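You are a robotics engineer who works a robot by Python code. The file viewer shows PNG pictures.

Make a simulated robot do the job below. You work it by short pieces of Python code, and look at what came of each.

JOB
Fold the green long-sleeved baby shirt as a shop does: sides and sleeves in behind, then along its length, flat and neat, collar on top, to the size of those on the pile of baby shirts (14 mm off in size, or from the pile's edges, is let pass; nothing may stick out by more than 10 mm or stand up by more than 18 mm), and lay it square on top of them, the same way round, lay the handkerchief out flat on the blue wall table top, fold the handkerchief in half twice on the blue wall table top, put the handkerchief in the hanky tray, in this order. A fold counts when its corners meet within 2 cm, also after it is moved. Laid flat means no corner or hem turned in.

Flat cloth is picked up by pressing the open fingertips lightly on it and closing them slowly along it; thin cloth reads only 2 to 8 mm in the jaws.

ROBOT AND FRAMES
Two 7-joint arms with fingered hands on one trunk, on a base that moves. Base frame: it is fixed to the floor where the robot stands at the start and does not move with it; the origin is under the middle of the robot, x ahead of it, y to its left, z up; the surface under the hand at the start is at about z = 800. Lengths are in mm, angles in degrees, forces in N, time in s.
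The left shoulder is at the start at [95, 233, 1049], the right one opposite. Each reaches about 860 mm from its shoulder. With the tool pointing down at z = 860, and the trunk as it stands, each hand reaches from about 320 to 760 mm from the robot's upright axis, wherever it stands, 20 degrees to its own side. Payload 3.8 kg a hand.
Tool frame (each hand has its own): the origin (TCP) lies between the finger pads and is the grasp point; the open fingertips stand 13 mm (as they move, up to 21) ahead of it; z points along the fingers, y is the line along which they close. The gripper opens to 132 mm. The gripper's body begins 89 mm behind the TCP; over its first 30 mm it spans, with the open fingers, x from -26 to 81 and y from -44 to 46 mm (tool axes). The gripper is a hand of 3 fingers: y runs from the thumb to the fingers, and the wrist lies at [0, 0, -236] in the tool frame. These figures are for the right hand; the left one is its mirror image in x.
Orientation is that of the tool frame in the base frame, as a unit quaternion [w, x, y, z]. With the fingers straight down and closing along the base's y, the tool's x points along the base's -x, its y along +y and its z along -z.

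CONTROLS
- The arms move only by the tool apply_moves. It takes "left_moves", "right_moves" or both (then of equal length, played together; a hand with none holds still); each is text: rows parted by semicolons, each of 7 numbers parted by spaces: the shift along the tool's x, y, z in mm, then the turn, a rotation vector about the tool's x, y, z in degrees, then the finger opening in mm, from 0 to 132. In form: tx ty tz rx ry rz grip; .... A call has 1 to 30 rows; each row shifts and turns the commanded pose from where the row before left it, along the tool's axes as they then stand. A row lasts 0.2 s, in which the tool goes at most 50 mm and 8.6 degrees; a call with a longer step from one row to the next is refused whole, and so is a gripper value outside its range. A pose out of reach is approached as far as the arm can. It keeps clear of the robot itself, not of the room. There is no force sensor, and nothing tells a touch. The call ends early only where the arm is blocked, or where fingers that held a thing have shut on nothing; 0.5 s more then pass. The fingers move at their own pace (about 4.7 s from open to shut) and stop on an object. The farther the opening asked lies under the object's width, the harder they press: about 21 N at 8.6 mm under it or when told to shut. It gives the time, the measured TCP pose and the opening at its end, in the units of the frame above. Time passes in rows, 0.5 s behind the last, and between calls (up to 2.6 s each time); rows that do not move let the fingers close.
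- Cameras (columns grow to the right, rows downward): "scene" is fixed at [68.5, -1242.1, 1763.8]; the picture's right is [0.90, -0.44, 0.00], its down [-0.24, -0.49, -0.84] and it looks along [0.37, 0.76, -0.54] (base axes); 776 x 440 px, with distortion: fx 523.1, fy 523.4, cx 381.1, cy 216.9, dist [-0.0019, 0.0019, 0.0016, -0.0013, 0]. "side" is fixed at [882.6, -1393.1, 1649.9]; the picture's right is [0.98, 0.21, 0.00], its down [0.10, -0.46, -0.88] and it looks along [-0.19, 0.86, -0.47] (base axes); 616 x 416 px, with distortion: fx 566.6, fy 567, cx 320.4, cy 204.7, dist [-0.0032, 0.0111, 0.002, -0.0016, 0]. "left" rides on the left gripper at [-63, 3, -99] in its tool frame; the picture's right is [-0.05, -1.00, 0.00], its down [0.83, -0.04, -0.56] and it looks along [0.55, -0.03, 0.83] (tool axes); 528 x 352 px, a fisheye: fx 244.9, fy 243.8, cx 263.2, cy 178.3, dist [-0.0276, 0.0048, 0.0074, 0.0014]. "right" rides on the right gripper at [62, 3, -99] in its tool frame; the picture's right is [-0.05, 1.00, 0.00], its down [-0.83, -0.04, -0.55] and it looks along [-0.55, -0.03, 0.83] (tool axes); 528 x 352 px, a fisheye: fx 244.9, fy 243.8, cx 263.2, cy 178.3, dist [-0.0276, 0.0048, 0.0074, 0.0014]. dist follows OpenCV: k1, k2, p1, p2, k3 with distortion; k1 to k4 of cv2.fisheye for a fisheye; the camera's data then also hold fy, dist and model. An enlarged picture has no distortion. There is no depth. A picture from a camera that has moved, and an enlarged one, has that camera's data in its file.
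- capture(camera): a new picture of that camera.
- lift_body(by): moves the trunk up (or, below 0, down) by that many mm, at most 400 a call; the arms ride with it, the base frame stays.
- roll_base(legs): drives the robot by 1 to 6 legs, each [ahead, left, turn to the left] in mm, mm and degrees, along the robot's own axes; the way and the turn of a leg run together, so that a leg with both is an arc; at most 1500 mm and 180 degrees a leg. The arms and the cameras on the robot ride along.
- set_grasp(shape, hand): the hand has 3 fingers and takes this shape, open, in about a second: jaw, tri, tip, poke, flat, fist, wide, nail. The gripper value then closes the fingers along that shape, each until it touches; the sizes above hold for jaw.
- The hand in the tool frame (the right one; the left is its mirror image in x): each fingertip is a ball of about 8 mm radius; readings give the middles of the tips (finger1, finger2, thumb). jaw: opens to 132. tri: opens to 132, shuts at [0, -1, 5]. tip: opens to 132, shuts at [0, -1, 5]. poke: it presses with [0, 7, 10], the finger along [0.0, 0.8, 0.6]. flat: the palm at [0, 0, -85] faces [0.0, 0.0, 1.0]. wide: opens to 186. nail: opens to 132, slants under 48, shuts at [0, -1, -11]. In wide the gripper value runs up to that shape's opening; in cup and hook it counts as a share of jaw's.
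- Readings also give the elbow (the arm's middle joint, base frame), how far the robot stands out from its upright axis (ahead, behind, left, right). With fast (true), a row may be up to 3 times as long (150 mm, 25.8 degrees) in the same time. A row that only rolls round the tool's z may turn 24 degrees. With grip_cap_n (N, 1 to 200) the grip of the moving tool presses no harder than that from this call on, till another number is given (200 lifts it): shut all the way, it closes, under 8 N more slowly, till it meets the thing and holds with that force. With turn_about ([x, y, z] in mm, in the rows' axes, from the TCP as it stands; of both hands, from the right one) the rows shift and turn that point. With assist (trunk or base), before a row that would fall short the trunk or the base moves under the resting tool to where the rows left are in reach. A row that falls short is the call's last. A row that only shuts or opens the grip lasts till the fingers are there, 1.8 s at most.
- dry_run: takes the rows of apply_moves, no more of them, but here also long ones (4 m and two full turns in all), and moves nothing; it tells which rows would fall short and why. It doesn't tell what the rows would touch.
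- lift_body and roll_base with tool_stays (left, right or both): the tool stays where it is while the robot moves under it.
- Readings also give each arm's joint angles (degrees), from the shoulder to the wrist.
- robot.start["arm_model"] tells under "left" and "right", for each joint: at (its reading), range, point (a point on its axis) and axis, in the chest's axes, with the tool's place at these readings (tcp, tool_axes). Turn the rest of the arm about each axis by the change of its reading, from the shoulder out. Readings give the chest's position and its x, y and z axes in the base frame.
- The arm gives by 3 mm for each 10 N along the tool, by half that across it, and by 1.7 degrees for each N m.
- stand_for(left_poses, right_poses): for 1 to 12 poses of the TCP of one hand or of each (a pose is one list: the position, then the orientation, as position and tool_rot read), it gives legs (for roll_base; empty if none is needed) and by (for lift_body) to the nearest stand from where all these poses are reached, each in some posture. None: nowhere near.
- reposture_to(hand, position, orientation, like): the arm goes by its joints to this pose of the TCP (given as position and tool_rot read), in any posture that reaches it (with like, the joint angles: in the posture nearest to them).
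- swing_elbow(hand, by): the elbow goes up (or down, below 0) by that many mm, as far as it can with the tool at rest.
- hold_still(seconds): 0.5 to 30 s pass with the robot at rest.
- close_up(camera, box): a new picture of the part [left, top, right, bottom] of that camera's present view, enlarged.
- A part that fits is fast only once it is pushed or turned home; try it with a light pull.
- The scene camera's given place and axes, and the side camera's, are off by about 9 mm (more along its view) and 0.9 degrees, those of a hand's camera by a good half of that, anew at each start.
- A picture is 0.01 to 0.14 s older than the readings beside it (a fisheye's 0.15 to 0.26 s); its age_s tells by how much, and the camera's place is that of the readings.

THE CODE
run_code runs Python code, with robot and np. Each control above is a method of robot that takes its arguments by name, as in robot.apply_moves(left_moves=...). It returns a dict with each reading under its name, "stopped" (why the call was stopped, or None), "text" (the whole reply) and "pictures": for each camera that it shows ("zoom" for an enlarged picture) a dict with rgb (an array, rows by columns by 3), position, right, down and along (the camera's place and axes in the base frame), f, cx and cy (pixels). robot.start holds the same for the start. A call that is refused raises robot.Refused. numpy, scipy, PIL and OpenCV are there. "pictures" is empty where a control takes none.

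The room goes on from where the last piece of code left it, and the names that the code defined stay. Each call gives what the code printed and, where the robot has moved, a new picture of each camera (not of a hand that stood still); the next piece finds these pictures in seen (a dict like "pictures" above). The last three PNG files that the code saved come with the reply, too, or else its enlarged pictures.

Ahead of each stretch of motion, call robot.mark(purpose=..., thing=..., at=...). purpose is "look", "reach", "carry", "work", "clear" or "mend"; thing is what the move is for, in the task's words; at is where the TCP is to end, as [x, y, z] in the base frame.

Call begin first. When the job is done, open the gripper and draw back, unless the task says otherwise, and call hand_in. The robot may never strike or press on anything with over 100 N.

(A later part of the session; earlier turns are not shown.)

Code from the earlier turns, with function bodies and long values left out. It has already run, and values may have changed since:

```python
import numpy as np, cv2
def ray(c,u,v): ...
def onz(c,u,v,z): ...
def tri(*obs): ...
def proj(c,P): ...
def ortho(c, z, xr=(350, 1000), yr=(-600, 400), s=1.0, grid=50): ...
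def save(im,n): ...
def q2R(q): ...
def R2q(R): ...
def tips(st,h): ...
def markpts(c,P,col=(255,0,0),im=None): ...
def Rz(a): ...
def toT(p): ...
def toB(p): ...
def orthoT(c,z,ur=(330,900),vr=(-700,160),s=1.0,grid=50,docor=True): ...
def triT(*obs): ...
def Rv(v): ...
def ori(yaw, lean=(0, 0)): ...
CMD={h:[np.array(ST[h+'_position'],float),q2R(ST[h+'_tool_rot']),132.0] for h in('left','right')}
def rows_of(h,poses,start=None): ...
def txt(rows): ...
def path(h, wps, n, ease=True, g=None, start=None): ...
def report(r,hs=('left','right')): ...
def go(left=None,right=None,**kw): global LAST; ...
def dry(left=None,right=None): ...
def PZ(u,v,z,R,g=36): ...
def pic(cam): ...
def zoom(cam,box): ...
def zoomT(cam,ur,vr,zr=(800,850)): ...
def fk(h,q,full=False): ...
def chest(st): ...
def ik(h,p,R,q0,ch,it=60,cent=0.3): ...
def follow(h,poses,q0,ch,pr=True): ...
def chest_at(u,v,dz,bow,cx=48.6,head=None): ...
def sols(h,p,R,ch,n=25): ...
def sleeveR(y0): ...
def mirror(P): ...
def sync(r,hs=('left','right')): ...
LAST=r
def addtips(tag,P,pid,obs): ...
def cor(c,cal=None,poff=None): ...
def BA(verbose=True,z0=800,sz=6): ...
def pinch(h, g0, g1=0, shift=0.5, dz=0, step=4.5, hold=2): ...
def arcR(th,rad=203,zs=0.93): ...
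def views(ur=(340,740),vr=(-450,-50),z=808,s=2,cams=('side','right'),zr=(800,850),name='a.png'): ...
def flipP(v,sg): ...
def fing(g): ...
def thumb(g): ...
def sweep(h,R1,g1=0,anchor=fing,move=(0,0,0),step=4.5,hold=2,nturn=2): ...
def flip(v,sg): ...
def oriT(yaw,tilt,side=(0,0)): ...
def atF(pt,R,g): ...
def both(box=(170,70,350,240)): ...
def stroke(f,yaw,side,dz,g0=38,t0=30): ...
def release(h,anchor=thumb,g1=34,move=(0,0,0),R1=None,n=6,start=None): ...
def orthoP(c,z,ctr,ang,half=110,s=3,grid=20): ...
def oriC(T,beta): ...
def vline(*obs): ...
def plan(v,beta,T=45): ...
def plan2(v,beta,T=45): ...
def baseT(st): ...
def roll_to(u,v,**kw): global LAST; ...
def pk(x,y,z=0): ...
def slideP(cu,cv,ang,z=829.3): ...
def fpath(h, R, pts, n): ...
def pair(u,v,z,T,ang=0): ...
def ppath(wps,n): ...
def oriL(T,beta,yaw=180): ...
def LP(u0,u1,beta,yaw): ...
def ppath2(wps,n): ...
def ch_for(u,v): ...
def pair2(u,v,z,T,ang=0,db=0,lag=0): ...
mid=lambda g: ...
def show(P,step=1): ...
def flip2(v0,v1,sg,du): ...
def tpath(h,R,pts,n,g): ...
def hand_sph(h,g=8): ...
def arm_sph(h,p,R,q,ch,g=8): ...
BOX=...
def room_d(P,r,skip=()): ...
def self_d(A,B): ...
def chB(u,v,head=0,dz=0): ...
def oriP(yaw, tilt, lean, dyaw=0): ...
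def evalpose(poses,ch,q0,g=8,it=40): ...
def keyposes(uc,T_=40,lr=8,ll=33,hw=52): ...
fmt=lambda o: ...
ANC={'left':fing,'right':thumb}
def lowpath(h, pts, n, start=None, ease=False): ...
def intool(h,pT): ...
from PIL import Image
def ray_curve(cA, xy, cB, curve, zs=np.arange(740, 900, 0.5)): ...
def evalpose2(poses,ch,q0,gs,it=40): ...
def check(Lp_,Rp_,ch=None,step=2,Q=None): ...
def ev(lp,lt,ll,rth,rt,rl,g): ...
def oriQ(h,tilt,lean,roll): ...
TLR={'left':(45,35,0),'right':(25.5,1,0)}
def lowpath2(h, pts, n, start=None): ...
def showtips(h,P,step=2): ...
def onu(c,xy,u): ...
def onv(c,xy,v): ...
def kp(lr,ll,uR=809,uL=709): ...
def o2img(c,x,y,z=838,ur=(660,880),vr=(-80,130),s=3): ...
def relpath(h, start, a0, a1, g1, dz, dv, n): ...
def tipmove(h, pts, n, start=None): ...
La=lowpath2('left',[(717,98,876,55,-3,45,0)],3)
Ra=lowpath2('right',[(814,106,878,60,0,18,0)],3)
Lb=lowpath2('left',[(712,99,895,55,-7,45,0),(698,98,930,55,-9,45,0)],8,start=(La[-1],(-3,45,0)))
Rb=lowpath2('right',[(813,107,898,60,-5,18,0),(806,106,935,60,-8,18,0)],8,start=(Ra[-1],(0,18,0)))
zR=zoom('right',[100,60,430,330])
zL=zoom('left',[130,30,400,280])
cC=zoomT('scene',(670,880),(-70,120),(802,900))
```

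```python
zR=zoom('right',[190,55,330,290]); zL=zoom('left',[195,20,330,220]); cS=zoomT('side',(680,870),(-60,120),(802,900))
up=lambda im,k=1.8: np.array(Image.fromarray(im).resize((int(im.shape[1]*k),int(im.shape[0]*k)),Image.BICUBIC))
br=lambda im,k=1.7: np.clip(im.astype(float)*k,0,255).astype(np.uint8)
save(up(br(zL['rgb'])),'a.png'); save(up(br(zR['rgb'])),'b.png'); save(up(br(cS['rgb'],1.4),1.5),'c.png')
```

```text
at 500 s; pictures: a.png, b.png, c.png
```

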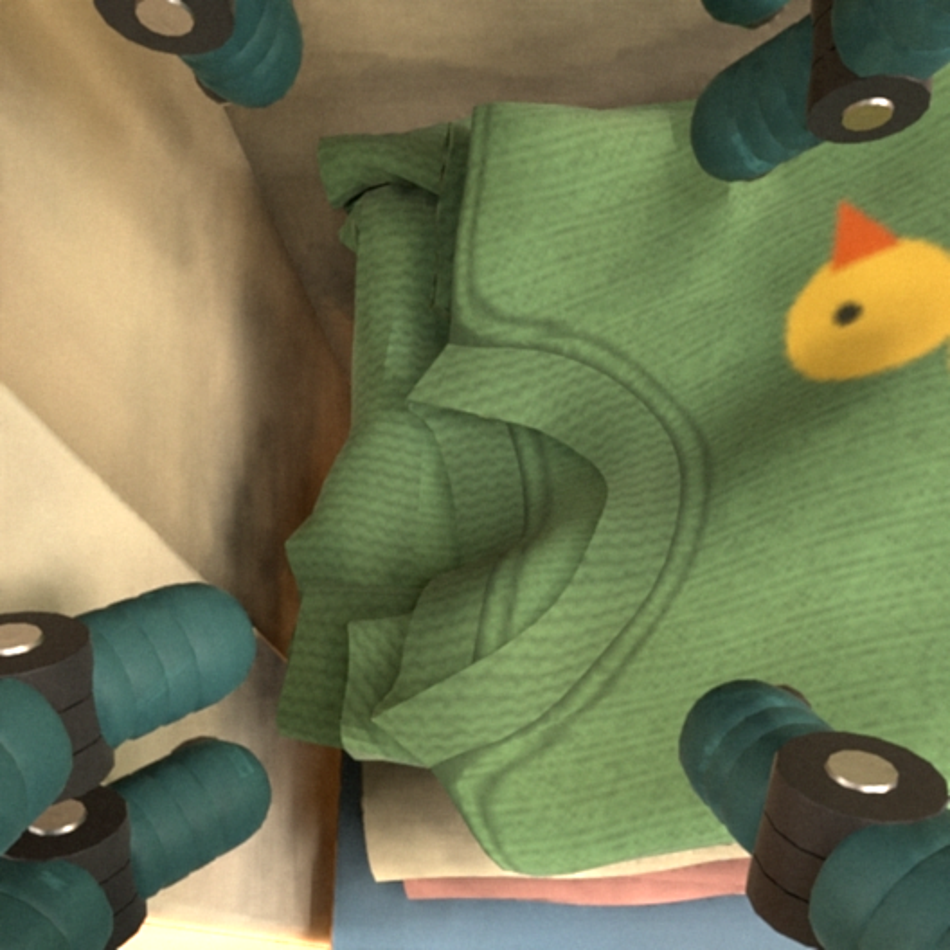

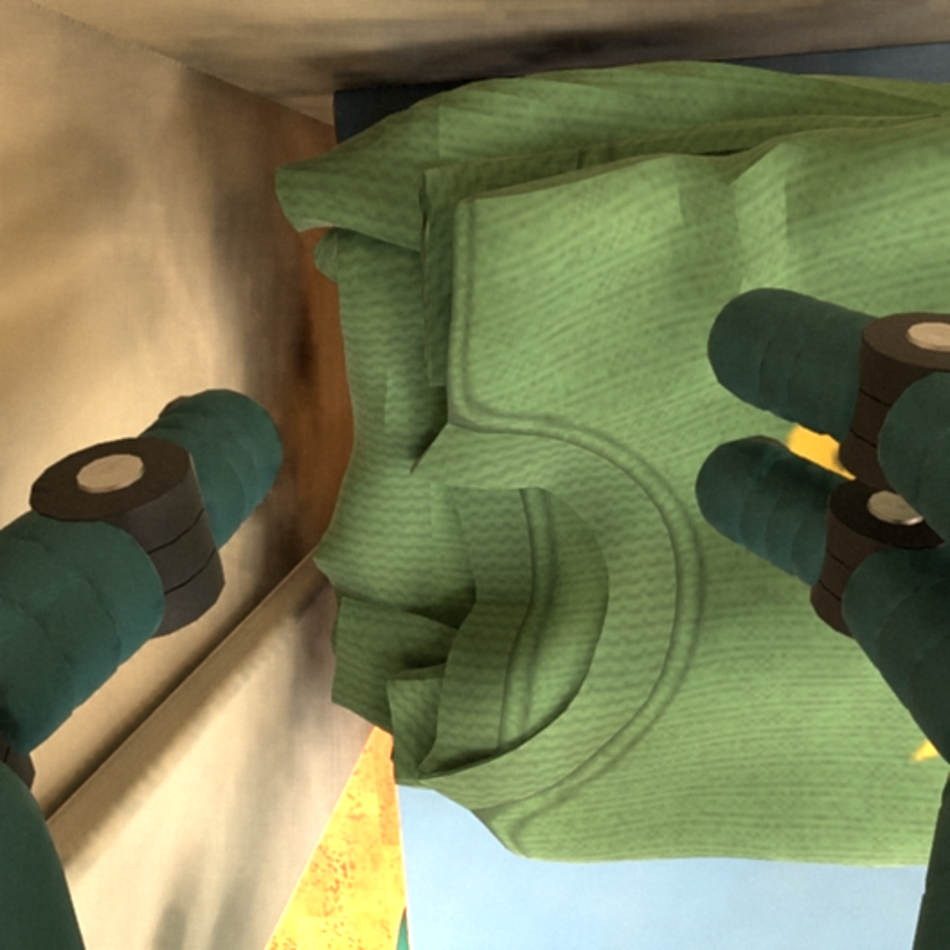

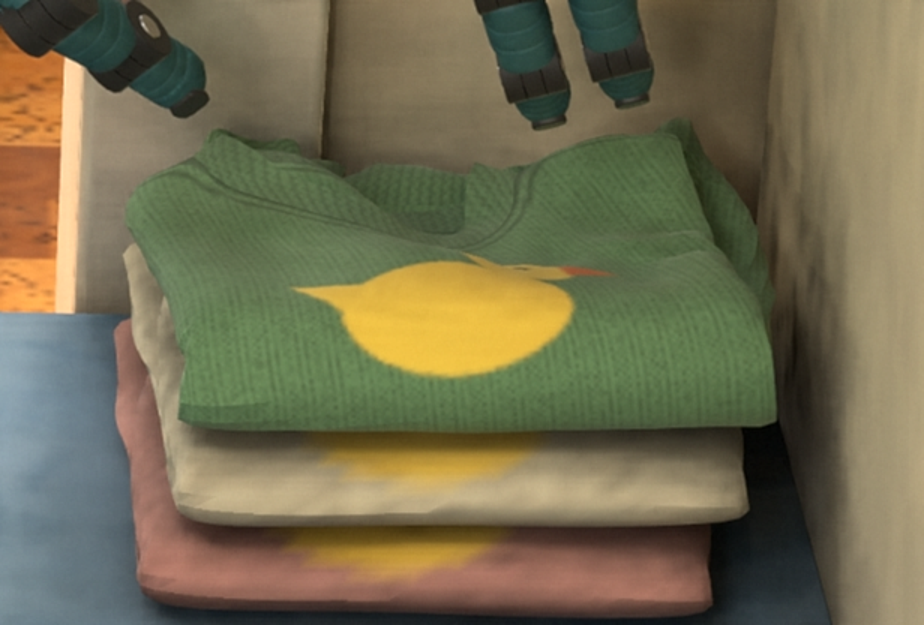

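```python
k=1.8
P_={'far shoulder':((478,107),(459,205),(676,135)),'far collar base':((450,345),(448,424),None),'far collar tip':((408,402),(413,470),(470,163)),'near collar tip':((373,719),(420,775),(212,130)),
'near collar base':((430,767),(472,809),None),'near shoulder':((498,866),(520,855),(128,200)),'far hem corner':((318,140),(277,172),None),'far hem bump':((340,235),(315,262),None),'mid hem tip':((286,545),(314,555),None),
'near flap':((278,733),(333,700),None),'near cuff':((350,622),(388,682),None),'near cuff2':((343,750),(396,782),None),'far cuff':((448,124),(425,171),(680,118)),'neck front':((606,485),(608,590),None),'tail':(None,(912,760),(292,290))}
for nm,(a,b,c) in P_.items():
    obs=[]
    if a: obs.append((zL,a[0]/k,a[1]/k))
    if b: obs.append((zR,b[0]/k,b[1]/k))
    if c: obs.append((cS,c[0]/1.5,c[1]/1.5))
    print(nm,triT(*obs))
print('fold near',triT((cS,181/1.5,417/1.5),(cC,351,310)),'far',triT((cS,776/1.5,412/1.5),(cC,596,203)))
print('eye',triT((zL,848/k,313/k),(cC,436,175)))
print('pile hem near',triT((cS,124/1.5,252/1.5),(cC,169,236),(zL,374/k,880/k)))
```

```text
far shoulder (array([840.1,  74.6, 884.4]), [2.8, 2.6, 0.9])
far collar base (array([796.4,  81.6, 869.6]), [3.1, 3.1])
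far collar tip (array([785.6,  90.6, 866.9]), [3.2, 3.1, 0.1])
near collar tip (array([713.2,  92.3, 875. ]), [3.2, 3.1, 1.1])
near collar base (array([704.9,  80.6, 875.2]), [2.7, 2.7])
near shoulder (array([687.2,  69.4, 865.3]), [3.4, 4.7, 1.8])
far hem corner (array([848.4, 112.7, 871.8]), [3.1, 3.1])
far hem bump (array([830.8, 109.3, 863.6]), [3.4, 3.4])
mid hem tip (array([760.7, 120.5, 853.3]), [3.6, 3.6])
near flap (array([718.2, 120.8, 849.6]), [3.9, 3.9])
near cuff (array([735.4,  99.3, 870.6]), [3.2, 3.2])
near cuff2 (array([709.1,  99. , 871.7]), [3.3, 3.3])
far cuff (array([843. ,  81.7, 883.2]), [5.4, 3.4, 3.2])
neck front (array([760.5,  48.5, 874.1]), [2.5, 2.5])
tail (array([727.4, -12.2, 879. ]), [1.9, 1.9])
fold near (array([698.9, -45.3, 856.1]), [0.0, 0.0]) far (array([857.1, -40.7, 859.3]), [0.1, 0.1])
eye (array([787.9,   2.1, 880.8]), [1.4, 1.4])
pile hem near (array([688.1,  98.5, 832.3]), [1.0, 1.0, 0.6])
at 500 s; pictures: none, as the robot has not moved
```

```python
zR2=zoom('right',[180,50,440,300]); zL2=zoom('left',[200,10,430,225])
a=orthoT(zR2,862,(665,885),(-75,140),3); b=orthoT(zL2,862,(665,885),(-75,140),3)
save(br(np.hstack([a,b]),1.6),'a.png')
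print(toT(zR2['position']),toT(zL2['position']))
for xy in [(690,62),(540,75),(900,85)]: print([toT(onz(cor(zR),xy[0]/k,xy[1]/k,z)).round() for z in (850,865)])
```

```text
[ 833.9   47.2 1045.5] [ 668.9   47.3 1042.1]
[array([866.,  34., 850.]), array([864.,  35., 865.])]
[array([866.,  65., 850.]), array([864.,  63., 865.])]
[array([859.,  -7., 850.]), array([857.,  -3., 865.])]
at 500 s; pictures: a.png
```

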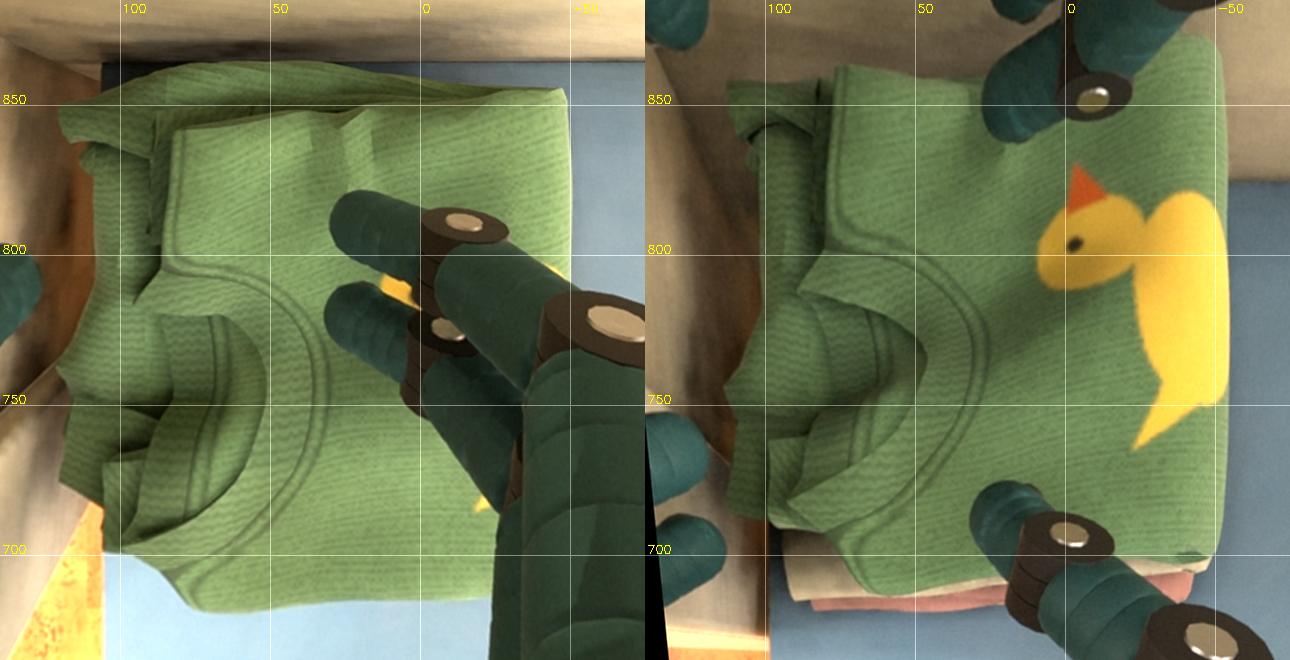

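```python
def poseF(h,anch,p,g,tilt,lean,roll=0):
    R=oriQ(h,tilt,lean,roll); return (toB(p)-R@anch(max(g,8)),R,float(g))
for lean in (0,8,15,22):
    pre=poseF('right',fing,[778,-72,853],40,-70,lean); gr=poseF('right',fing,[778,-47,850],40,-70,lean)
    Rp=path('right',[((790,-10,945),oriP(180,-38,(18+lean)/2)),(toT(pre[0]),pre[1])],14,g=np.linspace(60,40,14))
    Rp+=path('right',[(toT(gr[0]),gr[1])],4,g=40,start=Rp[-1])
    print(lean); check([tuple(CMD['left'])],Rp,step=6)
    r=robot.dry_run(right_moves=txt(rows_of('right',Rp))); print(r['text'][:150])
```

```text
0
5 {'left': (0.0, 29, 'casing', 10), 'right': (0.0, 44, 'hanky', 3), 'self': 82} [141, 38, -95, 105, -115, 86, 8] [126, 57, -84, 67, -56, 65, -55]
11 {'left': (0.0, 29, 'casing', 10), 'right': (0.0, 41, 'back', 14), 'self': 92} [141, 38, -94, 105, -115, 86, 8] [101, 59, -67, 52, -27, 74, -88]
17 {'left': (0.0, 29, 'casing', 10), 'right': (0.0, 41, 'pile', -4), 'self': 82} [141, 38, -94, 105, -115, 86, 8] [98, 56, -65, 50, -24, 74, -91]
every row is in reach
right fingertips at the last pose, as now bent (base frame): [[786.0, 96.0, 841.0], [762.0, 91.0, 841.0], [769.0, 118.0, 914.0]]
8
5 {'left': (0.0, 29, 'casing', 10), 'right': (0.0, 44, 'hanky', 12), 'self': 82} [141, 38, -95, 105, -115, 86, 8] [126, 60, -85, 72, -58, 60, -51]
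11 {'left': (0.0, 29, 'casing', 10), 'right': (0.0, 55, 'pile', 13), 'self': 92} [141, 38, -94, 105, -115, 86, 8] [97, 66, -65, 66, -28, 60, -85]
17 {'left': (0.0, 29, 'casing', 10), 'right': (0.0, 56, 'pile', -5), 'self': 82} [141, 38, -94, 105, -115, 86, 8] [94, 63, -63, 65, -25, 59, -88]
every row is in reach
right fingertips at the last pose, as now bent (base frame): [[786.0, 94.0, 841.0], [762.0, 92.0, 840.0], [769.0, 118.0, 913.0]]
15
5 {'left': (0.0, 29, 'casing', 10), 'right': (0.0, 43, 'hanky', 21), 'self': 78} [141, 38, -95, 105, -115, 86, 8] [127, 61, -86, 76, -61, 56, -48]
11 {'left': (0.0, 29, 'casing', 10), 'right': (0.0, 66, 'pile', 12), 'self': 92} [141, 38, -94, 105, -115, 86, 8] [95, 70, -64, 76, -29, 49, -82]
17 {'left': (0.0, 29, 'casing', 10), 'right': (0.0, 68, 'pile', -5), 'self': 82} [141, 38, -94, 105, -115, 86, 8] [90, 67, -62, 75, -26, 47, -86]
every row is in reach
right fingertips at the last pose, as now bent (base frame): [[786.0, 92.0, 842.0], [762.0, 94.0, 840.0], [769.0, 118.0, 913.0]]
22
5 {'left': (0.0, 29, 'casing', 10), 'right': (0.0, 43, 'hanky', 32), 'self': 74} [141, 38, -95, 105, -115, 86, 8] [127, 63, -87, 80, -65, 53, -44]
11 {'left': (0.0, 29, 'casing', 10), 'right': (0.0, 60, 'pile', 11), 'self': 92} [141, 38, -94, 105, -115, 86, 8] [92, 74, -63, 84, -32, 38, -78]
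17 {'left': (0.0, 29, 'casing', 10), 'right': (0.0, 59, 'pile', -6), 'self': 81} [141, 38, -94, 105, -115, 86, 8] [87, 70, -60, 85, -29, 35, -82]
every row is in reach
right fingertips at the last pose, as now bent (base frame): [[786.0, 91.0, 842.0], [763.0, 95.0, 839.0], [769.0, 118.0, 914.0]]
at 500 s; pictures: scene, side
```

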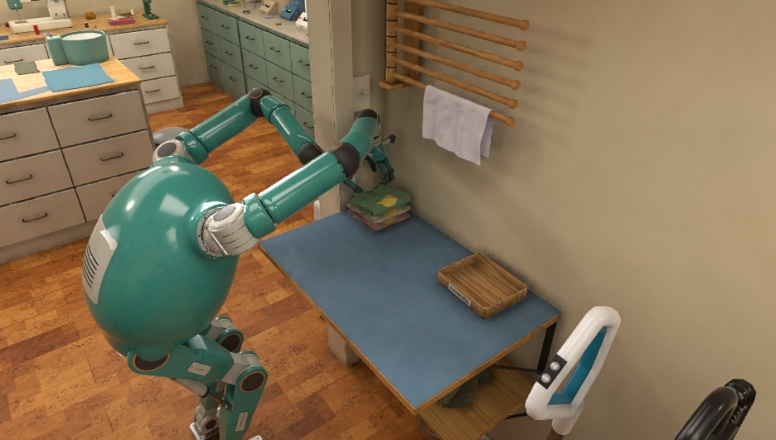

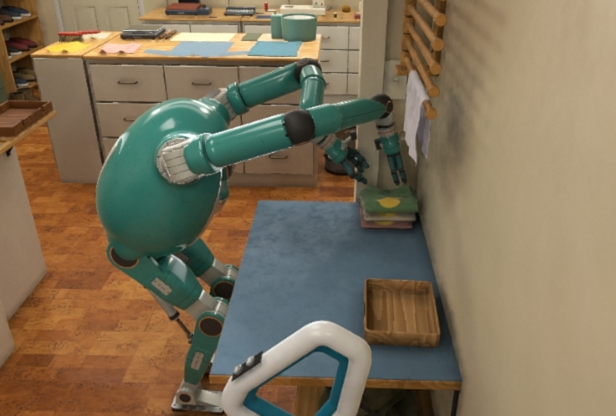

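```python
robot.mark(purpose='mend',thing='green baby shirt',at=[float(x) for x in toB([778,-42,876])])
pre=poseF('right',fing,[778,-68,853],40,-70,12)
Rp=path('right',[((780,-8,930),oriP(180,-36,22)),((778,-58,902),oriP(180,-58,17)),(toT(pre[0]),pre[1])],15,g=np.linspace(58,40,15))
showtips('right',Rp,2); check([tuple(CMD['left'])],Rp,step=2)
```

```text
[816.  27. 927.] [793.  28. 919.] [804. 101. 936.] 58
[808.  11. 923.] [786.  13. 915.] [797.  82. 939.] 55
[799. -13. 916.] [777. -10. 909.] [788.  51. 944.] 53
[793. -35. 910.] [771. -30. 903.] [782.  22. 947.] 50
[791. -58. 897.] [769. -52. 891.] [779. -11. 942.] 48
[791. -73. 878.] [768. -67. 874.] [779. -36. 928.] 45
[790. -72. 861.] [767. -67. 859.] [778. -46. 915.] 43
[790. -70. 854.] [766. -66. 852.] [778. -49. 907.] 40
[790. -70. 854.] [766. -66. 852.] [778. -49. 907.] 40
1 {'left': (0.0, 29, 'casing', 10), 'right': (0.0, 34, 'leftwall', 24), 'self': 31} [141, 38, -95, 105, -115, 86, 8] [136, 43, -94, 67, -75, 67, -37]
3 {'left': (0.0, 29, 'casing', 10), 'right': (0.0, 39, 'back', 39), 'self': 37} [141, 38, -94, 105, -115, 86, 8] [131, 54, -88, 77, -76, 61, -35]
5 {'left': (0.0, 29, 'casing', 10), 'right': (0.0, 46, 'back', 50), 'self': 59} [141, 38, -94, 105, -115, 86, 8] [124, 63, -83, 85, -74, 53, -37]
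7 {'left': (0.0, 29, 'casing', 10), 'right': (0.0, 55, 'pile', 44), 'self': 73} [141, 38, -94, 105, -115, 86, 8] [115, 70, -76, 87, -65, 47, -46]
9 {'left': (0.0, 29, 'casing', 10), 'right': (0.0, 60, 'pile', 29), 'self': 82} [140, 38, -94, 105, -115, 86, 8] [104, 72, -69, 84, -51, 46, -61]
11 {'left': (0.0, 28, 'casing', 10), 'right': (0.0, 65, 'pile', 14), 'self': 90} [140, 38, -94, 105, -115, 87, 8] [94, 70, -61, 77, -38, 50, -76]
13 {'left': (0.0, 28, 'casing', 10), 'right': (0.0, 60, 'pile', 4), 'self': 94} [140, 38, -94, 105, -115, 87, 8] [89, 66, -57, 71, -31, 55, -84]
14 {'left': (0.0, 28, 'casing', 10), 'right': (0.0, 59, 'pile', 3), 'self': 95} [140, 38, -94, 105, -115, 87, 8] [89, 65, -56, 69, -30, 56, -85]
at 500 s; pictures: none, as the robot has not moved
```

```python
go(right=Rp); TLR['right']=(-70,12,0)
zR=zoom('right',[140,40,400,300]); cS=zoomT('side',(680,870),(-70,120),(802,900)); cC=zoomT('scene',(690,870),(-80,60),(802,900))
save(up(br(zR['rgb'],1.4),1.5),'a.png'); save(br(cC['rgb'],1.3),'b.png')
print(proj(cor(zR),tips(LAST,'right')).round()*1.5)
```

```text
t 503.7
right T [777.3 -63.7 881.4] err [ 0.3 -0.8  0.1] rot err 0.1 w 39.6 tips [[12.2, 27.9, 5.7], [-11.7, 28.3, 6.0], [0.5, -29.1, 4.5]] tipz [854.1 852.  907.3] q [92.5, 67.2, -63.8, 69.5, -22.8, 54.5, -88.9]
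[[502.5 325.5]
 [496.5 421.5]
 [234.  391.5]]
at 504 s; pictures: scene, right, side, a.png, b.png
```

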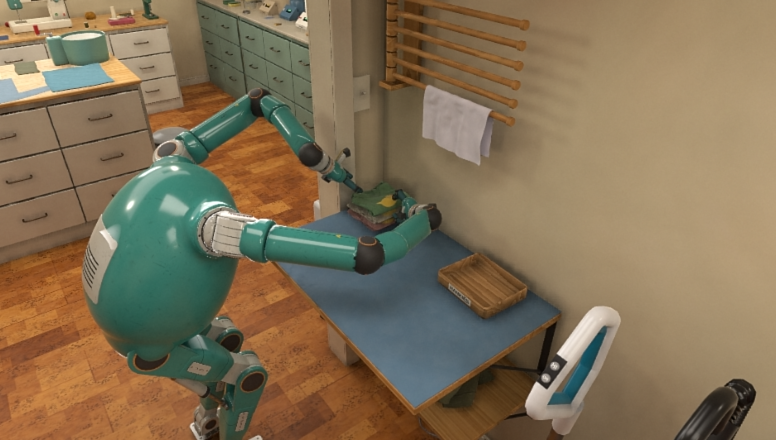

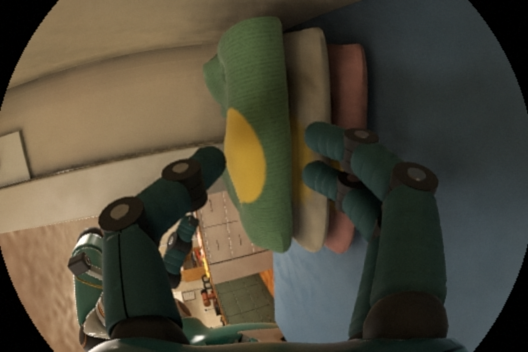

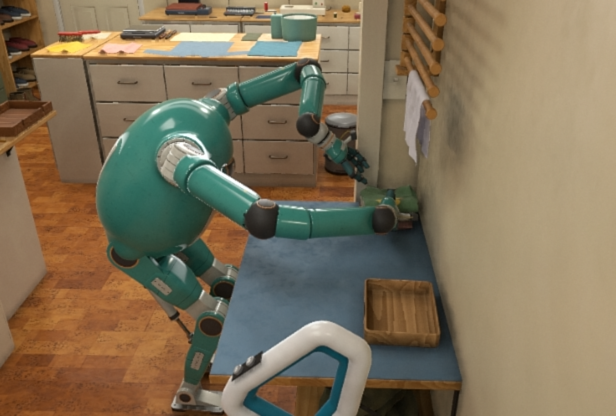

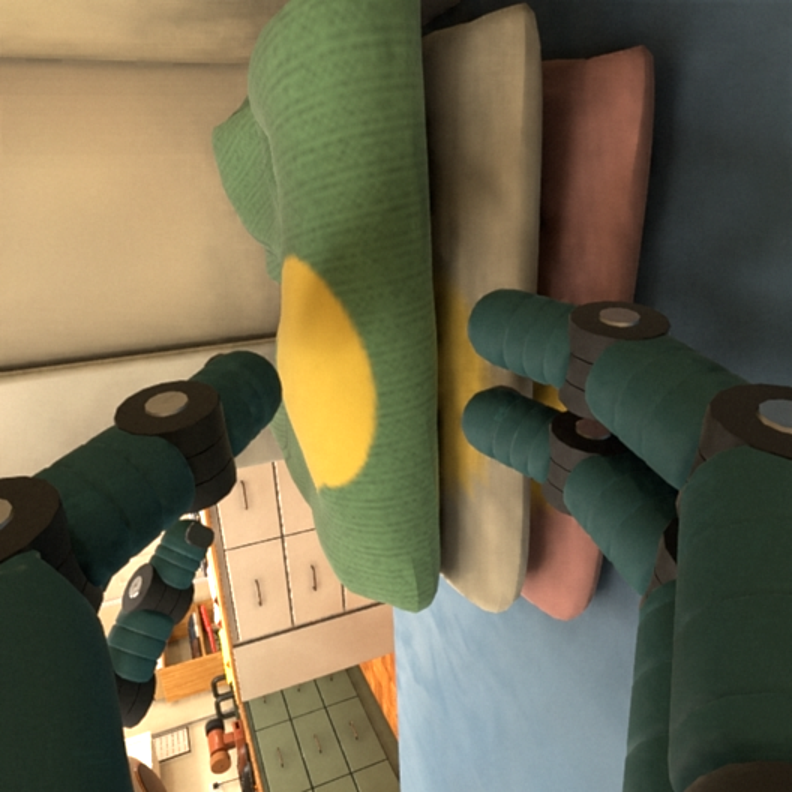

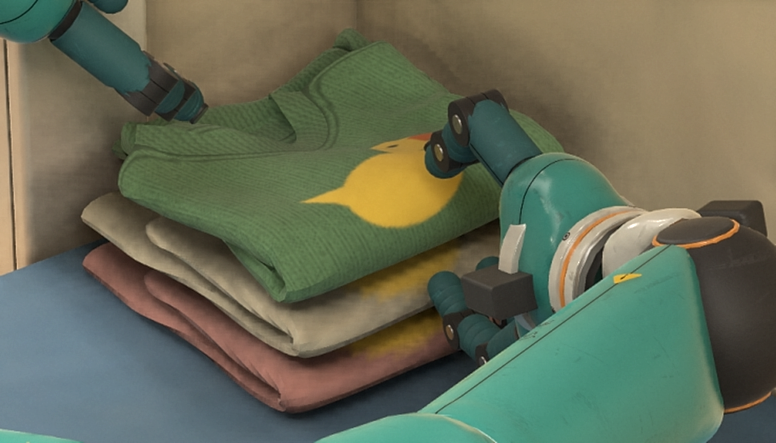

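```python
print(toT(zR['position']))
for nm,xy in [('green bottom',(438,375)),('green top',(278,375)),('duck lower edge',(373,400)),('pile bottom',(532,375)),('finger edge',(468,325))]:
    print(nm,[onv(zR,(xy[0]/1.5,xy[1]/1.5),v).round().tolist() for v in (-55,-45,-35,-20)])
zL=zoom('left',[330,30,440,210]); save(up(br(zL['rgb'],1.4),1.3),'a.png')
print(proj(cor(zL),tips(LAST,'right')).round()*1.3)
print('duck bottom',triT((zR,373/1.5,400/1.5),(cC,420,224)))
```

```text
[ 818.  -168.1  915.5]
green bottom [[777.0, -55.0, 861.0], [773.0, -45.0, 856.0], [770.0, -35.0, 852.0], [765.0, -20.0, 844.0]]
green top [[782.0, -55.0, 898.0], [779.0, -45.0, 897.0], [776.0, -35.0, 895.0], [772.0, -20.0, 893.0]]
duck lower edge [[773.0, -55.0, 878.0], [770.0, -45.0, 874.0], [766.0, -35.0, 871.0], [760.0, -20.0, 866.0]]
pile bottom [[773.0, -55.0, 836.0], [769.0, -45.0, 829.0], [765.0, -35.0, 822.0], [760.0, -20.0, 811.0]]
finger edge [[788.0, -55.0, 854.0], [785.0, -45.0, 848.0], [783.0, -35.0, 843.0], [779.0, -20.0, 835.0]]
[[370.5 321.1]
 [357.5 395.2]
 [412.1 232.7]]
duck bottom (array([768.9, -46.2, 872.1]), [2.5, 2.5])
at 504 s; pictures: a.png
```

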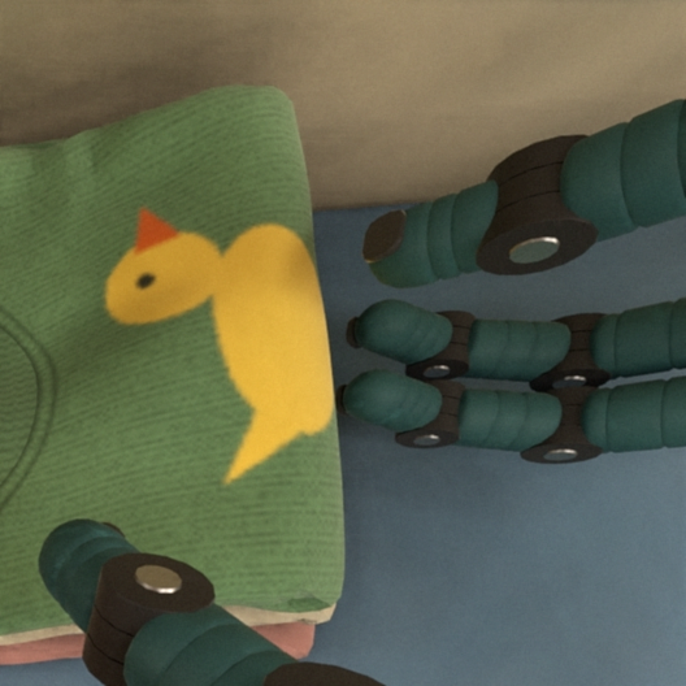

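```python
def fpath2(h,pts,n,start=None,anch=fing):
    old=ANC[h]; ANC[h]=anch
    try: return lowpath2(h,pts,n,start=start)
    finally: ANC[h]=old
Ra=fpath2('right',[(778,-55,851,42,-75,9,0),(778,-41,849,42,-78,8,0)],5)
Rb=fpath2('right',[(778,-39,853,24,-78,8,0),(778,-40,860,0,-78,8,0)],10,start=(Ra[-1],(-78,8,0)))
Rb+=[Rb[-1]]
showtips('right',Ra+Rb,3); check([tuple(CMD['left'])],Ra+Rb,step=5)
r=robot.dry_run(right_moves=txt(rows_of('right',Ra+Rb))); print(r['text'][:100])
if 'every row' in r['text']:
    go(right=Ra+Rb,grip_cap_n=12); TLR['right']=(-78,8,0)
    zR=zoom('right',[140,40,400,300]); zL=zoom('left',[200,10,440,230]); cC=zoomT('scene',(690,870),(-80,60),(802,900))
    save(up(br(zR['rgb'],1.4),1.3),'a.png'); save(up(br(zL['rgb'],1.4),1.5),'b.png'); save(br(cC['rgb'],1.3),'c.png')
```

```text
[790. -65. 853.] [766. -61. 852.] [778. -46. 908.] 41
[790. -48. 850.] [766. -45. 849.] [778. -34. 908.] 42
[790. -41. 851.] [766. -38. 850.] [778. -30. 901.] 34
[790. -41. 854.] [766. -37. 853.] [778. -32. 891.] 21
[790. -41. 858.] [766. -38. 857.] [778. -35. 883.] 8
[790. -42. 860.] [766. -38. 860.] [778. -36. 885.] 8
[790. -42. 860.] [766. -38. 860.] [778. -36. 885.] 8
4 {'left': (0.0, 29, 'casing', 10), 'right': (0.0, 54, 'pile', -9), 'self': 82} [141, 38, -95, 105, -115, 86, 8] [90, 60, -60, 62, -18, 61, -94]
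9 {'left': (0.0, 29, 'casing', 10), 'right': (0.0, 54, 'pile', -10), 'self': 87} [141, 38, -94, 105, -115, 86, 8] [89, 60, -60, 62, -18, 61, -94]
14 {'left': (0.0, 29, 'casing', 10), 'right': (0.0, 54, 'pile', -6), 'self': 91} [141, 38, -94, 105, -115, 86, 8] [89, 60, -59, 61, -18, 61, -94]
15 {'left': (0.0, 29, 'casing', 10), 'right': (0.0, 54, 'pile', -6), 'self': 91} [140, 38, -94, 105, -115, 86, 8] [89, 60, -59, 61, -19, 61, -94]
every row is in reach
right fingertips at the last pose, as now bent (base frame): [[785.0, 101.0, 8
t 507.9
right T [777.5 -42.3 872.8] err [ 0.2  0.  -0.3] rot err 0.2 w 0.0 tips [[12.0, 4.7, 6.0], [-12.0, 5.2, 4.8], [-0.1, -5.8, 3.8]] tipz [867.3 866.4 877.7] q [89.5, 60.1, -59.9, 61.3, -18.2, 61.3, -94.2]
at 508 s; pictures: scene, right, side, a.png, b.png, c.png
```

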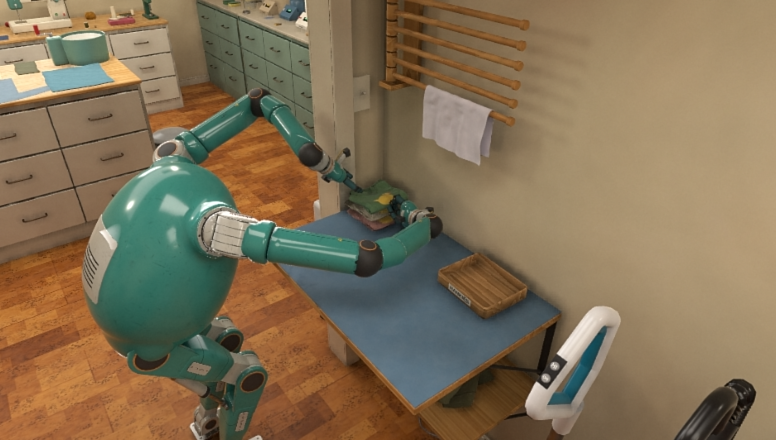

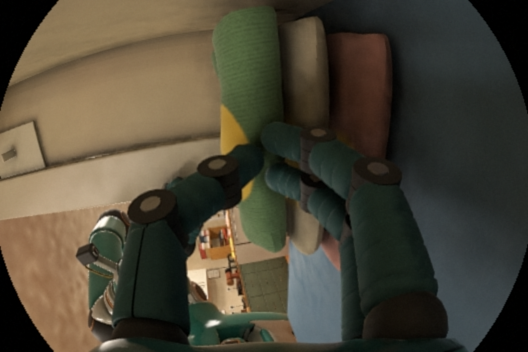

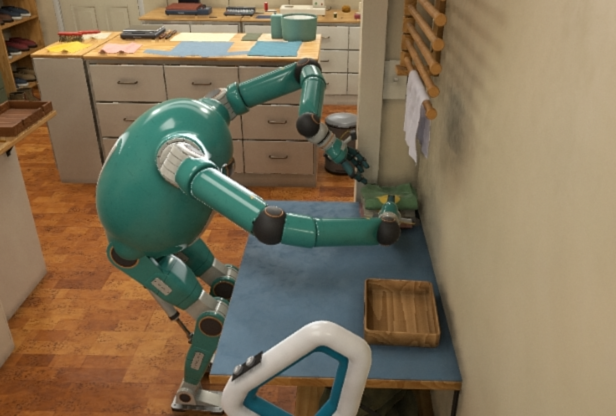

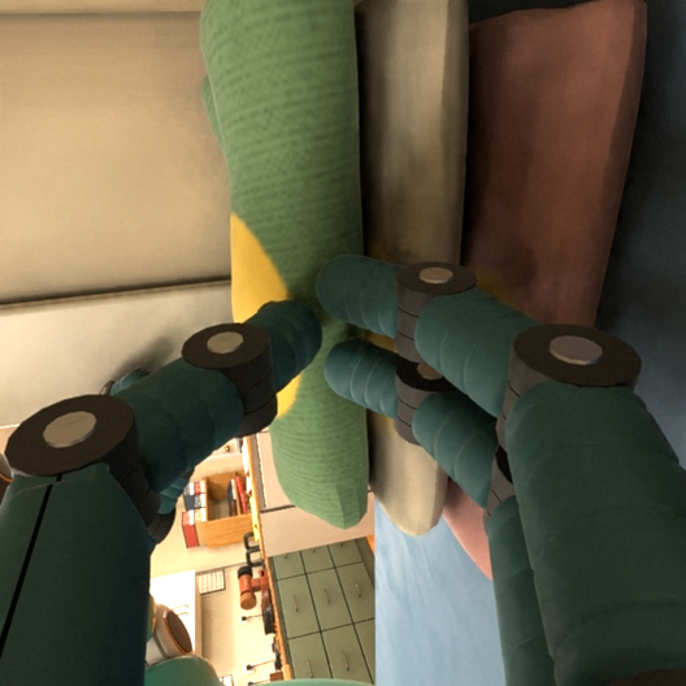

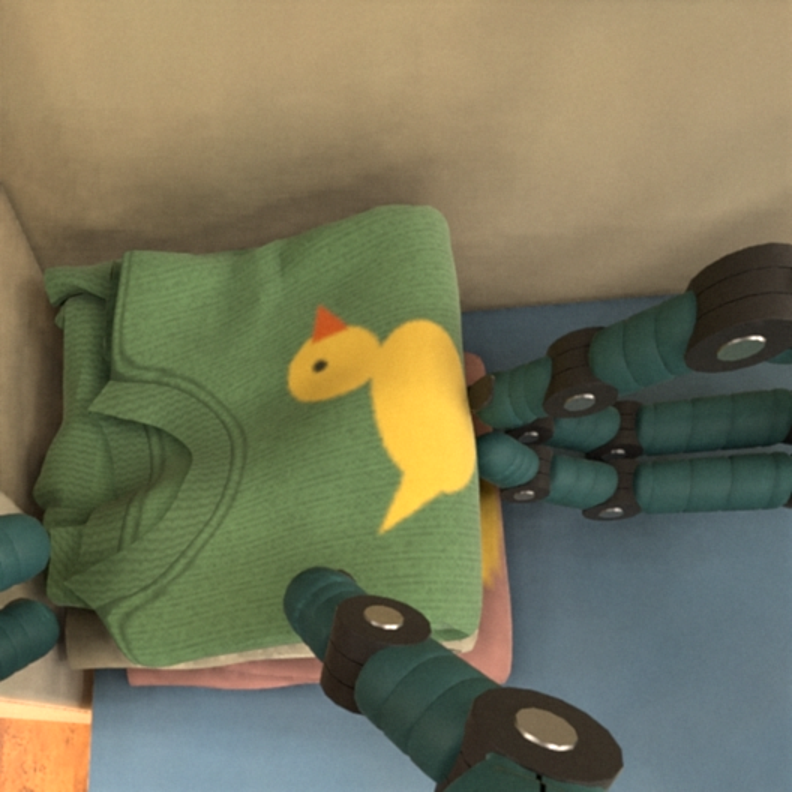

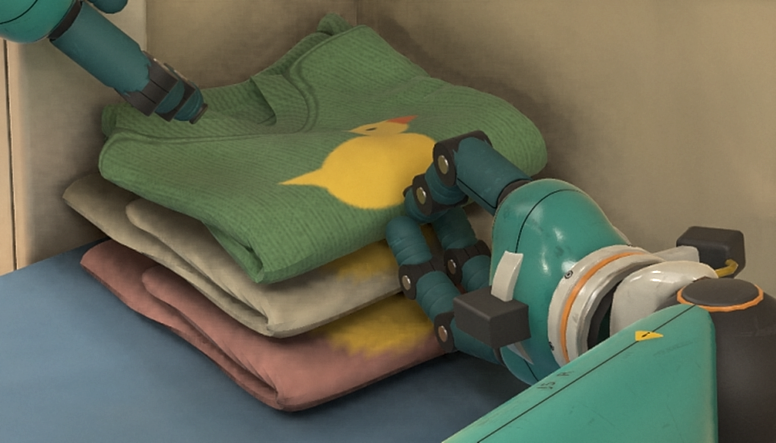

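```python
k2=1.5
print('beige near fold',toT(onz(cor(cC),272,333,831)),'before',toT(onz(cor(cC),298,353,831)))
print('beige near hem',toT(onz(cor(cC),63,195,832)),'before',toT(onz(cor(cC),82,213,832)))
print('green near fold',toT(onz(cor(cC),262,280,856)),'before',toT(onz(cor(cC),282,299,856)))
print('green far shoulder',toT(onz(cor(cC),372,28,884)),'before',toT(onz(cor(cC),390,43,884)))
print('pink',toT(onz(cor(cC),283,408,810)),toT(onz(cor(cC),80,258,810)))
zL2=zoom('left',[200,10,430,225]); b=orthoT(zL2,862,(665,885),(-75,140),3); a=orthoT(zL2,832,(665,885),(-75,140),3); save(br(np.hstack([a,b]),1.6),'a.png')
cS=zoomT('side',(680,870),(-70,120),(802,900)); save(up(br(cS['rgb'],1.4),1.3),'b.png')
```

```text
beige near fold [700.2 -31.  831. ] before [699.8 -50.6 831. ]
beige near hem [690.5 119.4 832. ] before [688.7 100.9 832. ]
green near fold [698.8 -25.7 856. ] before [696.7 -43.3 856. ]
green far shoulder [843.5  87.6 884. ] before [841.4  71.  884. ]
pink [688.  -55.8 810. ] [685.6  99.  810. ]
at 508 s; pictures: a.png, b.png
```

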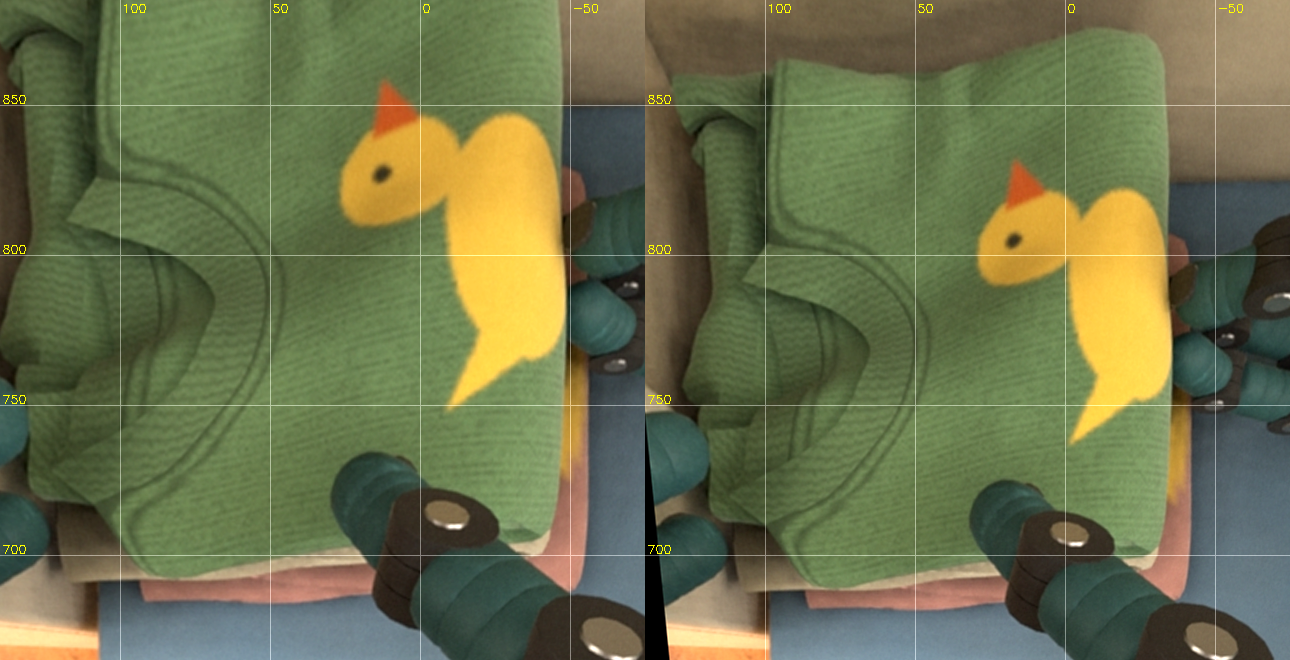

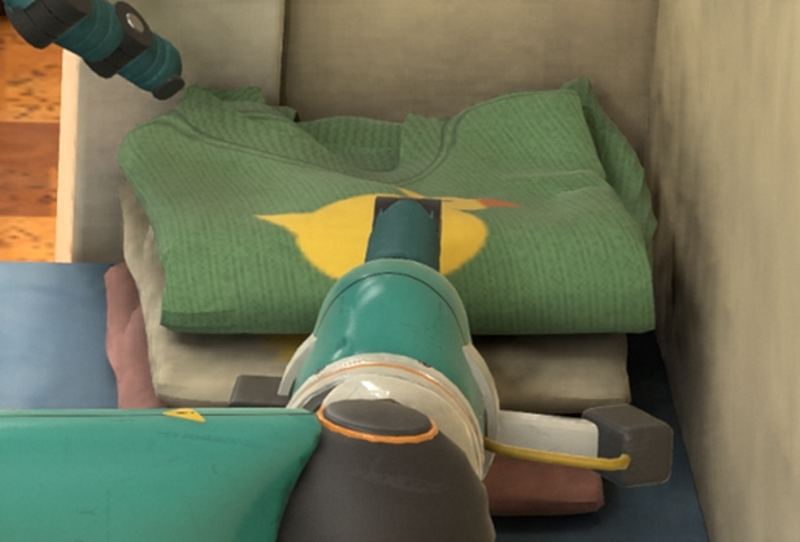

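```python
robot.mark(purpose='mend',thing='pile of baby shirts',at=[float(x) for x in toB([777,15,871])])
BOX['pile']=([688,-57,802],[858,124,848])
Rp=fpath2('right',[(778,-58,864,8,-77,8,0),(778,-88,861,40,-75,8,0)],10)
RL2=oriP(0,-5,22)
Lp=path('left',[((755,42,925),oriP(0,-6,27)),((776,35,900),RL2),((776,35,872),RL2)],12,g=np.r_[np.linspace(52,24,8),[24]*4])
showtips('left',Lp,3); showtips('right',Rp,5)
Lq=[(Lp[-1][0]+toB([0,-20*s,0]),RL2,24.) for s in np.linspace(1/6,1,6)]
check(Lp+Lq,Rp,step=3)
r=robot.dry_run(left_moves=txt(rows_of('left',Lp+Lq)),right_moves=txt(rows_of('right',Rp+[Rp[-1]]*8))); print(r['text'][:100])
```

```text
[692.  97. 921.] [710.  94. 938.] [700.  27. 920.] 52
[718.  82. 920.] [737.  80. 934.] [727.  24. 920.] 40
[749.  65. 917.] [770.  63. 928.] [759.  19. 918.] 28
[767.  56. 880.] [789.  55. 889.] [778.  14. 881.] 24
[767.  56. 865.] [789.  55. 874.] [778.  14. 866.] 24
[790. -51. 863.] [766. -47. 862.] [778. -44. 887.] 8
[790. -79. 864.] [766. -76. 863.] [778. -68. 903.] 23
[790. -90. 861.] [766. -86. 861.] [778. -74. 917.] 40
2 {'left': (0.0, 30, 'casing', 16), 'right': (0.0, 51, 'pile', 8), 'self': 91} [140, 37, -93, 97, -110, 84, 1] [90, 62, -60, 60, -19, 64, -94]
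5 {'left': (0.0, 33, 'casing', 31), 'right': (0.0, 49, 'pile', 16), 'self': 71} [137, 33, -90, 79, -100, 82, -14] [90, 63, -60, 59, -19, 66, -93]
8 {'left': (0.0, 33, 'casing', 11), 'right': (0.0, 48, 'pile', 23), 'self': 45} [134, 26, -89, 60, -94, 82, -26] [91, 64, -60, 59, -20, 67, -93]
11 {'left': (0.0, 35, 'pile', 9), 'right': (0.0, 48, 'pile', 24), 'self': 42} [132, 26, -90, 61, -95, 80, -25] [91, 64, -60, 59, -20, 67, -92]
14 {'left': (0.0, 35, 'pile', 9), 'right': (0.0, 48, 'pile', 24), 'self': 32} [132, 24, -89, 59, -95, 80, -25] [91, 64, -59, 59, -20, 67, -92]
17 {'left': (0.0, 35, 'pile', 9), 'right': (0.0, 48, 'pile', 24), 'self': 23} [132, 22, -89, 56, -95, 80, -26] [91, 64, -59, 59, -20, 67, -92]
every row is in reach
left fingertips at the last pose, as now bent (base frame): [[767.0, 195.0, 87
at 508 s; pictures: scene, side
```

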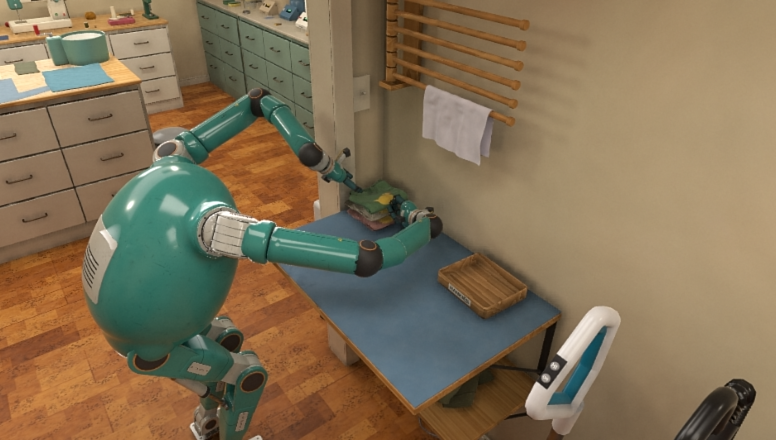

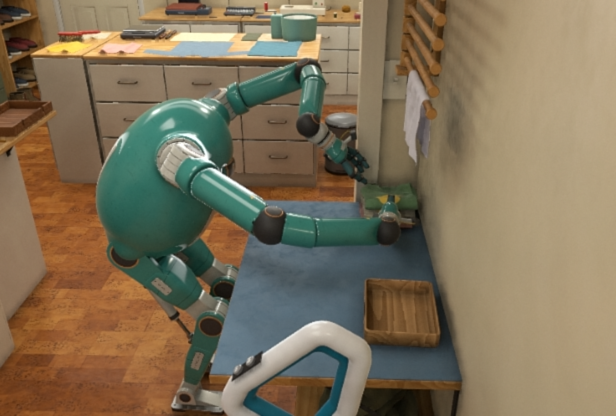

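```python
RL2=oriP(0,-7,27)
Lp=path('left',[((757,42,925),oriP(0,-8,31)),((777,35,900),RL2),((777,35,872),RL2)],12,g=np.r_[np.linspace(52,24,8),[24]*4])
showtips('left',Lp,6); check(Lp,Rp,step=3)
go(left=Lp,right=Rp); TLR['left']=(-7,27,0); TLR['right']=(-75,8,0)
print(toT(np.array(LAST['left_elbow'])).round())
zR=zoom('right',[140,40,400,300]); cC=zoomT('scene',(690,870),(-80,100),(802,900))
save(up(br(zR['rgb'],1.4),1.3),'a.png'); save(br(cC['rgb'],1.3),'c.png')
```

```text
[693.  97. 921.] [710.  94. 938.] [701.  27. 919.] 52
[753.  64. 916.] [774.  63. 928.] [763.  18. 917.] 28
[769.  56. 865.] [790.  55. 875.] [779.  15. 866.] 24
2 {'left': (0.0, 30, 'casing', 17), 'right': (0.0, 51, 'pile', 8), 'self': 89} [140, 36, -93, 97, -111, 84, 1] [90, 62, -60, 60, -19, 64, -94]
5 {'left': (0.0, 32, 'casing', 32), 'right': (0.0, 49, 'pile', 16), 'self': 69} [138, 32, -91, 80, -103, 82, -12] [90, 63, -60, 59, -19, 66, -93]
8 {'left': (0.0, 34, 'casing', 22), 'right': (0.0, 48, 'pile', 23), 'self': 43} [134, 27, -90, 65, -99, 81, -22] [91, 64, -60, 59, -20, 67, -93]
11 {'left': (0.0, 36, 'pile', 9), 'right': (0.0, 48, 'pile', 24), 'self': 42} [132, 26, -91, 66, -100, 79, -20] [91, 64, -60, 59, -20, 67, -92]
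t 510.8
left T [777.5  35.3 873.5] err [0.5 0.3 1.5] rot err 0.3 w 23.3 tips [[-11.3, 19.9, 4.6], [12.1, 19.2, 4.8], [-0.4, -20.8, 3.6]] tipz [877.1 866.2 867.9] q [132.4, 26.1, -91.3, 66.1, -100.2, 78.7, -20.2]
right T [777.4 -86.1 889.7] err [ 0.1 -0.6  0.1] rot err 0.3 w 38.9 tips [[11.7, 27.4, 6.1], [-11.6, 28.4, 3.8], [-0.3, -29.0, 4.2]] tipz [862.1 860.9 916.7] q [90.8, 63.9, -59.7, 58.9, -19.5, 66.8, -92.6]
[ 528.  270. 1113.]
at 511 s; pictures: scene, right, left, side, a.png, c.png
```

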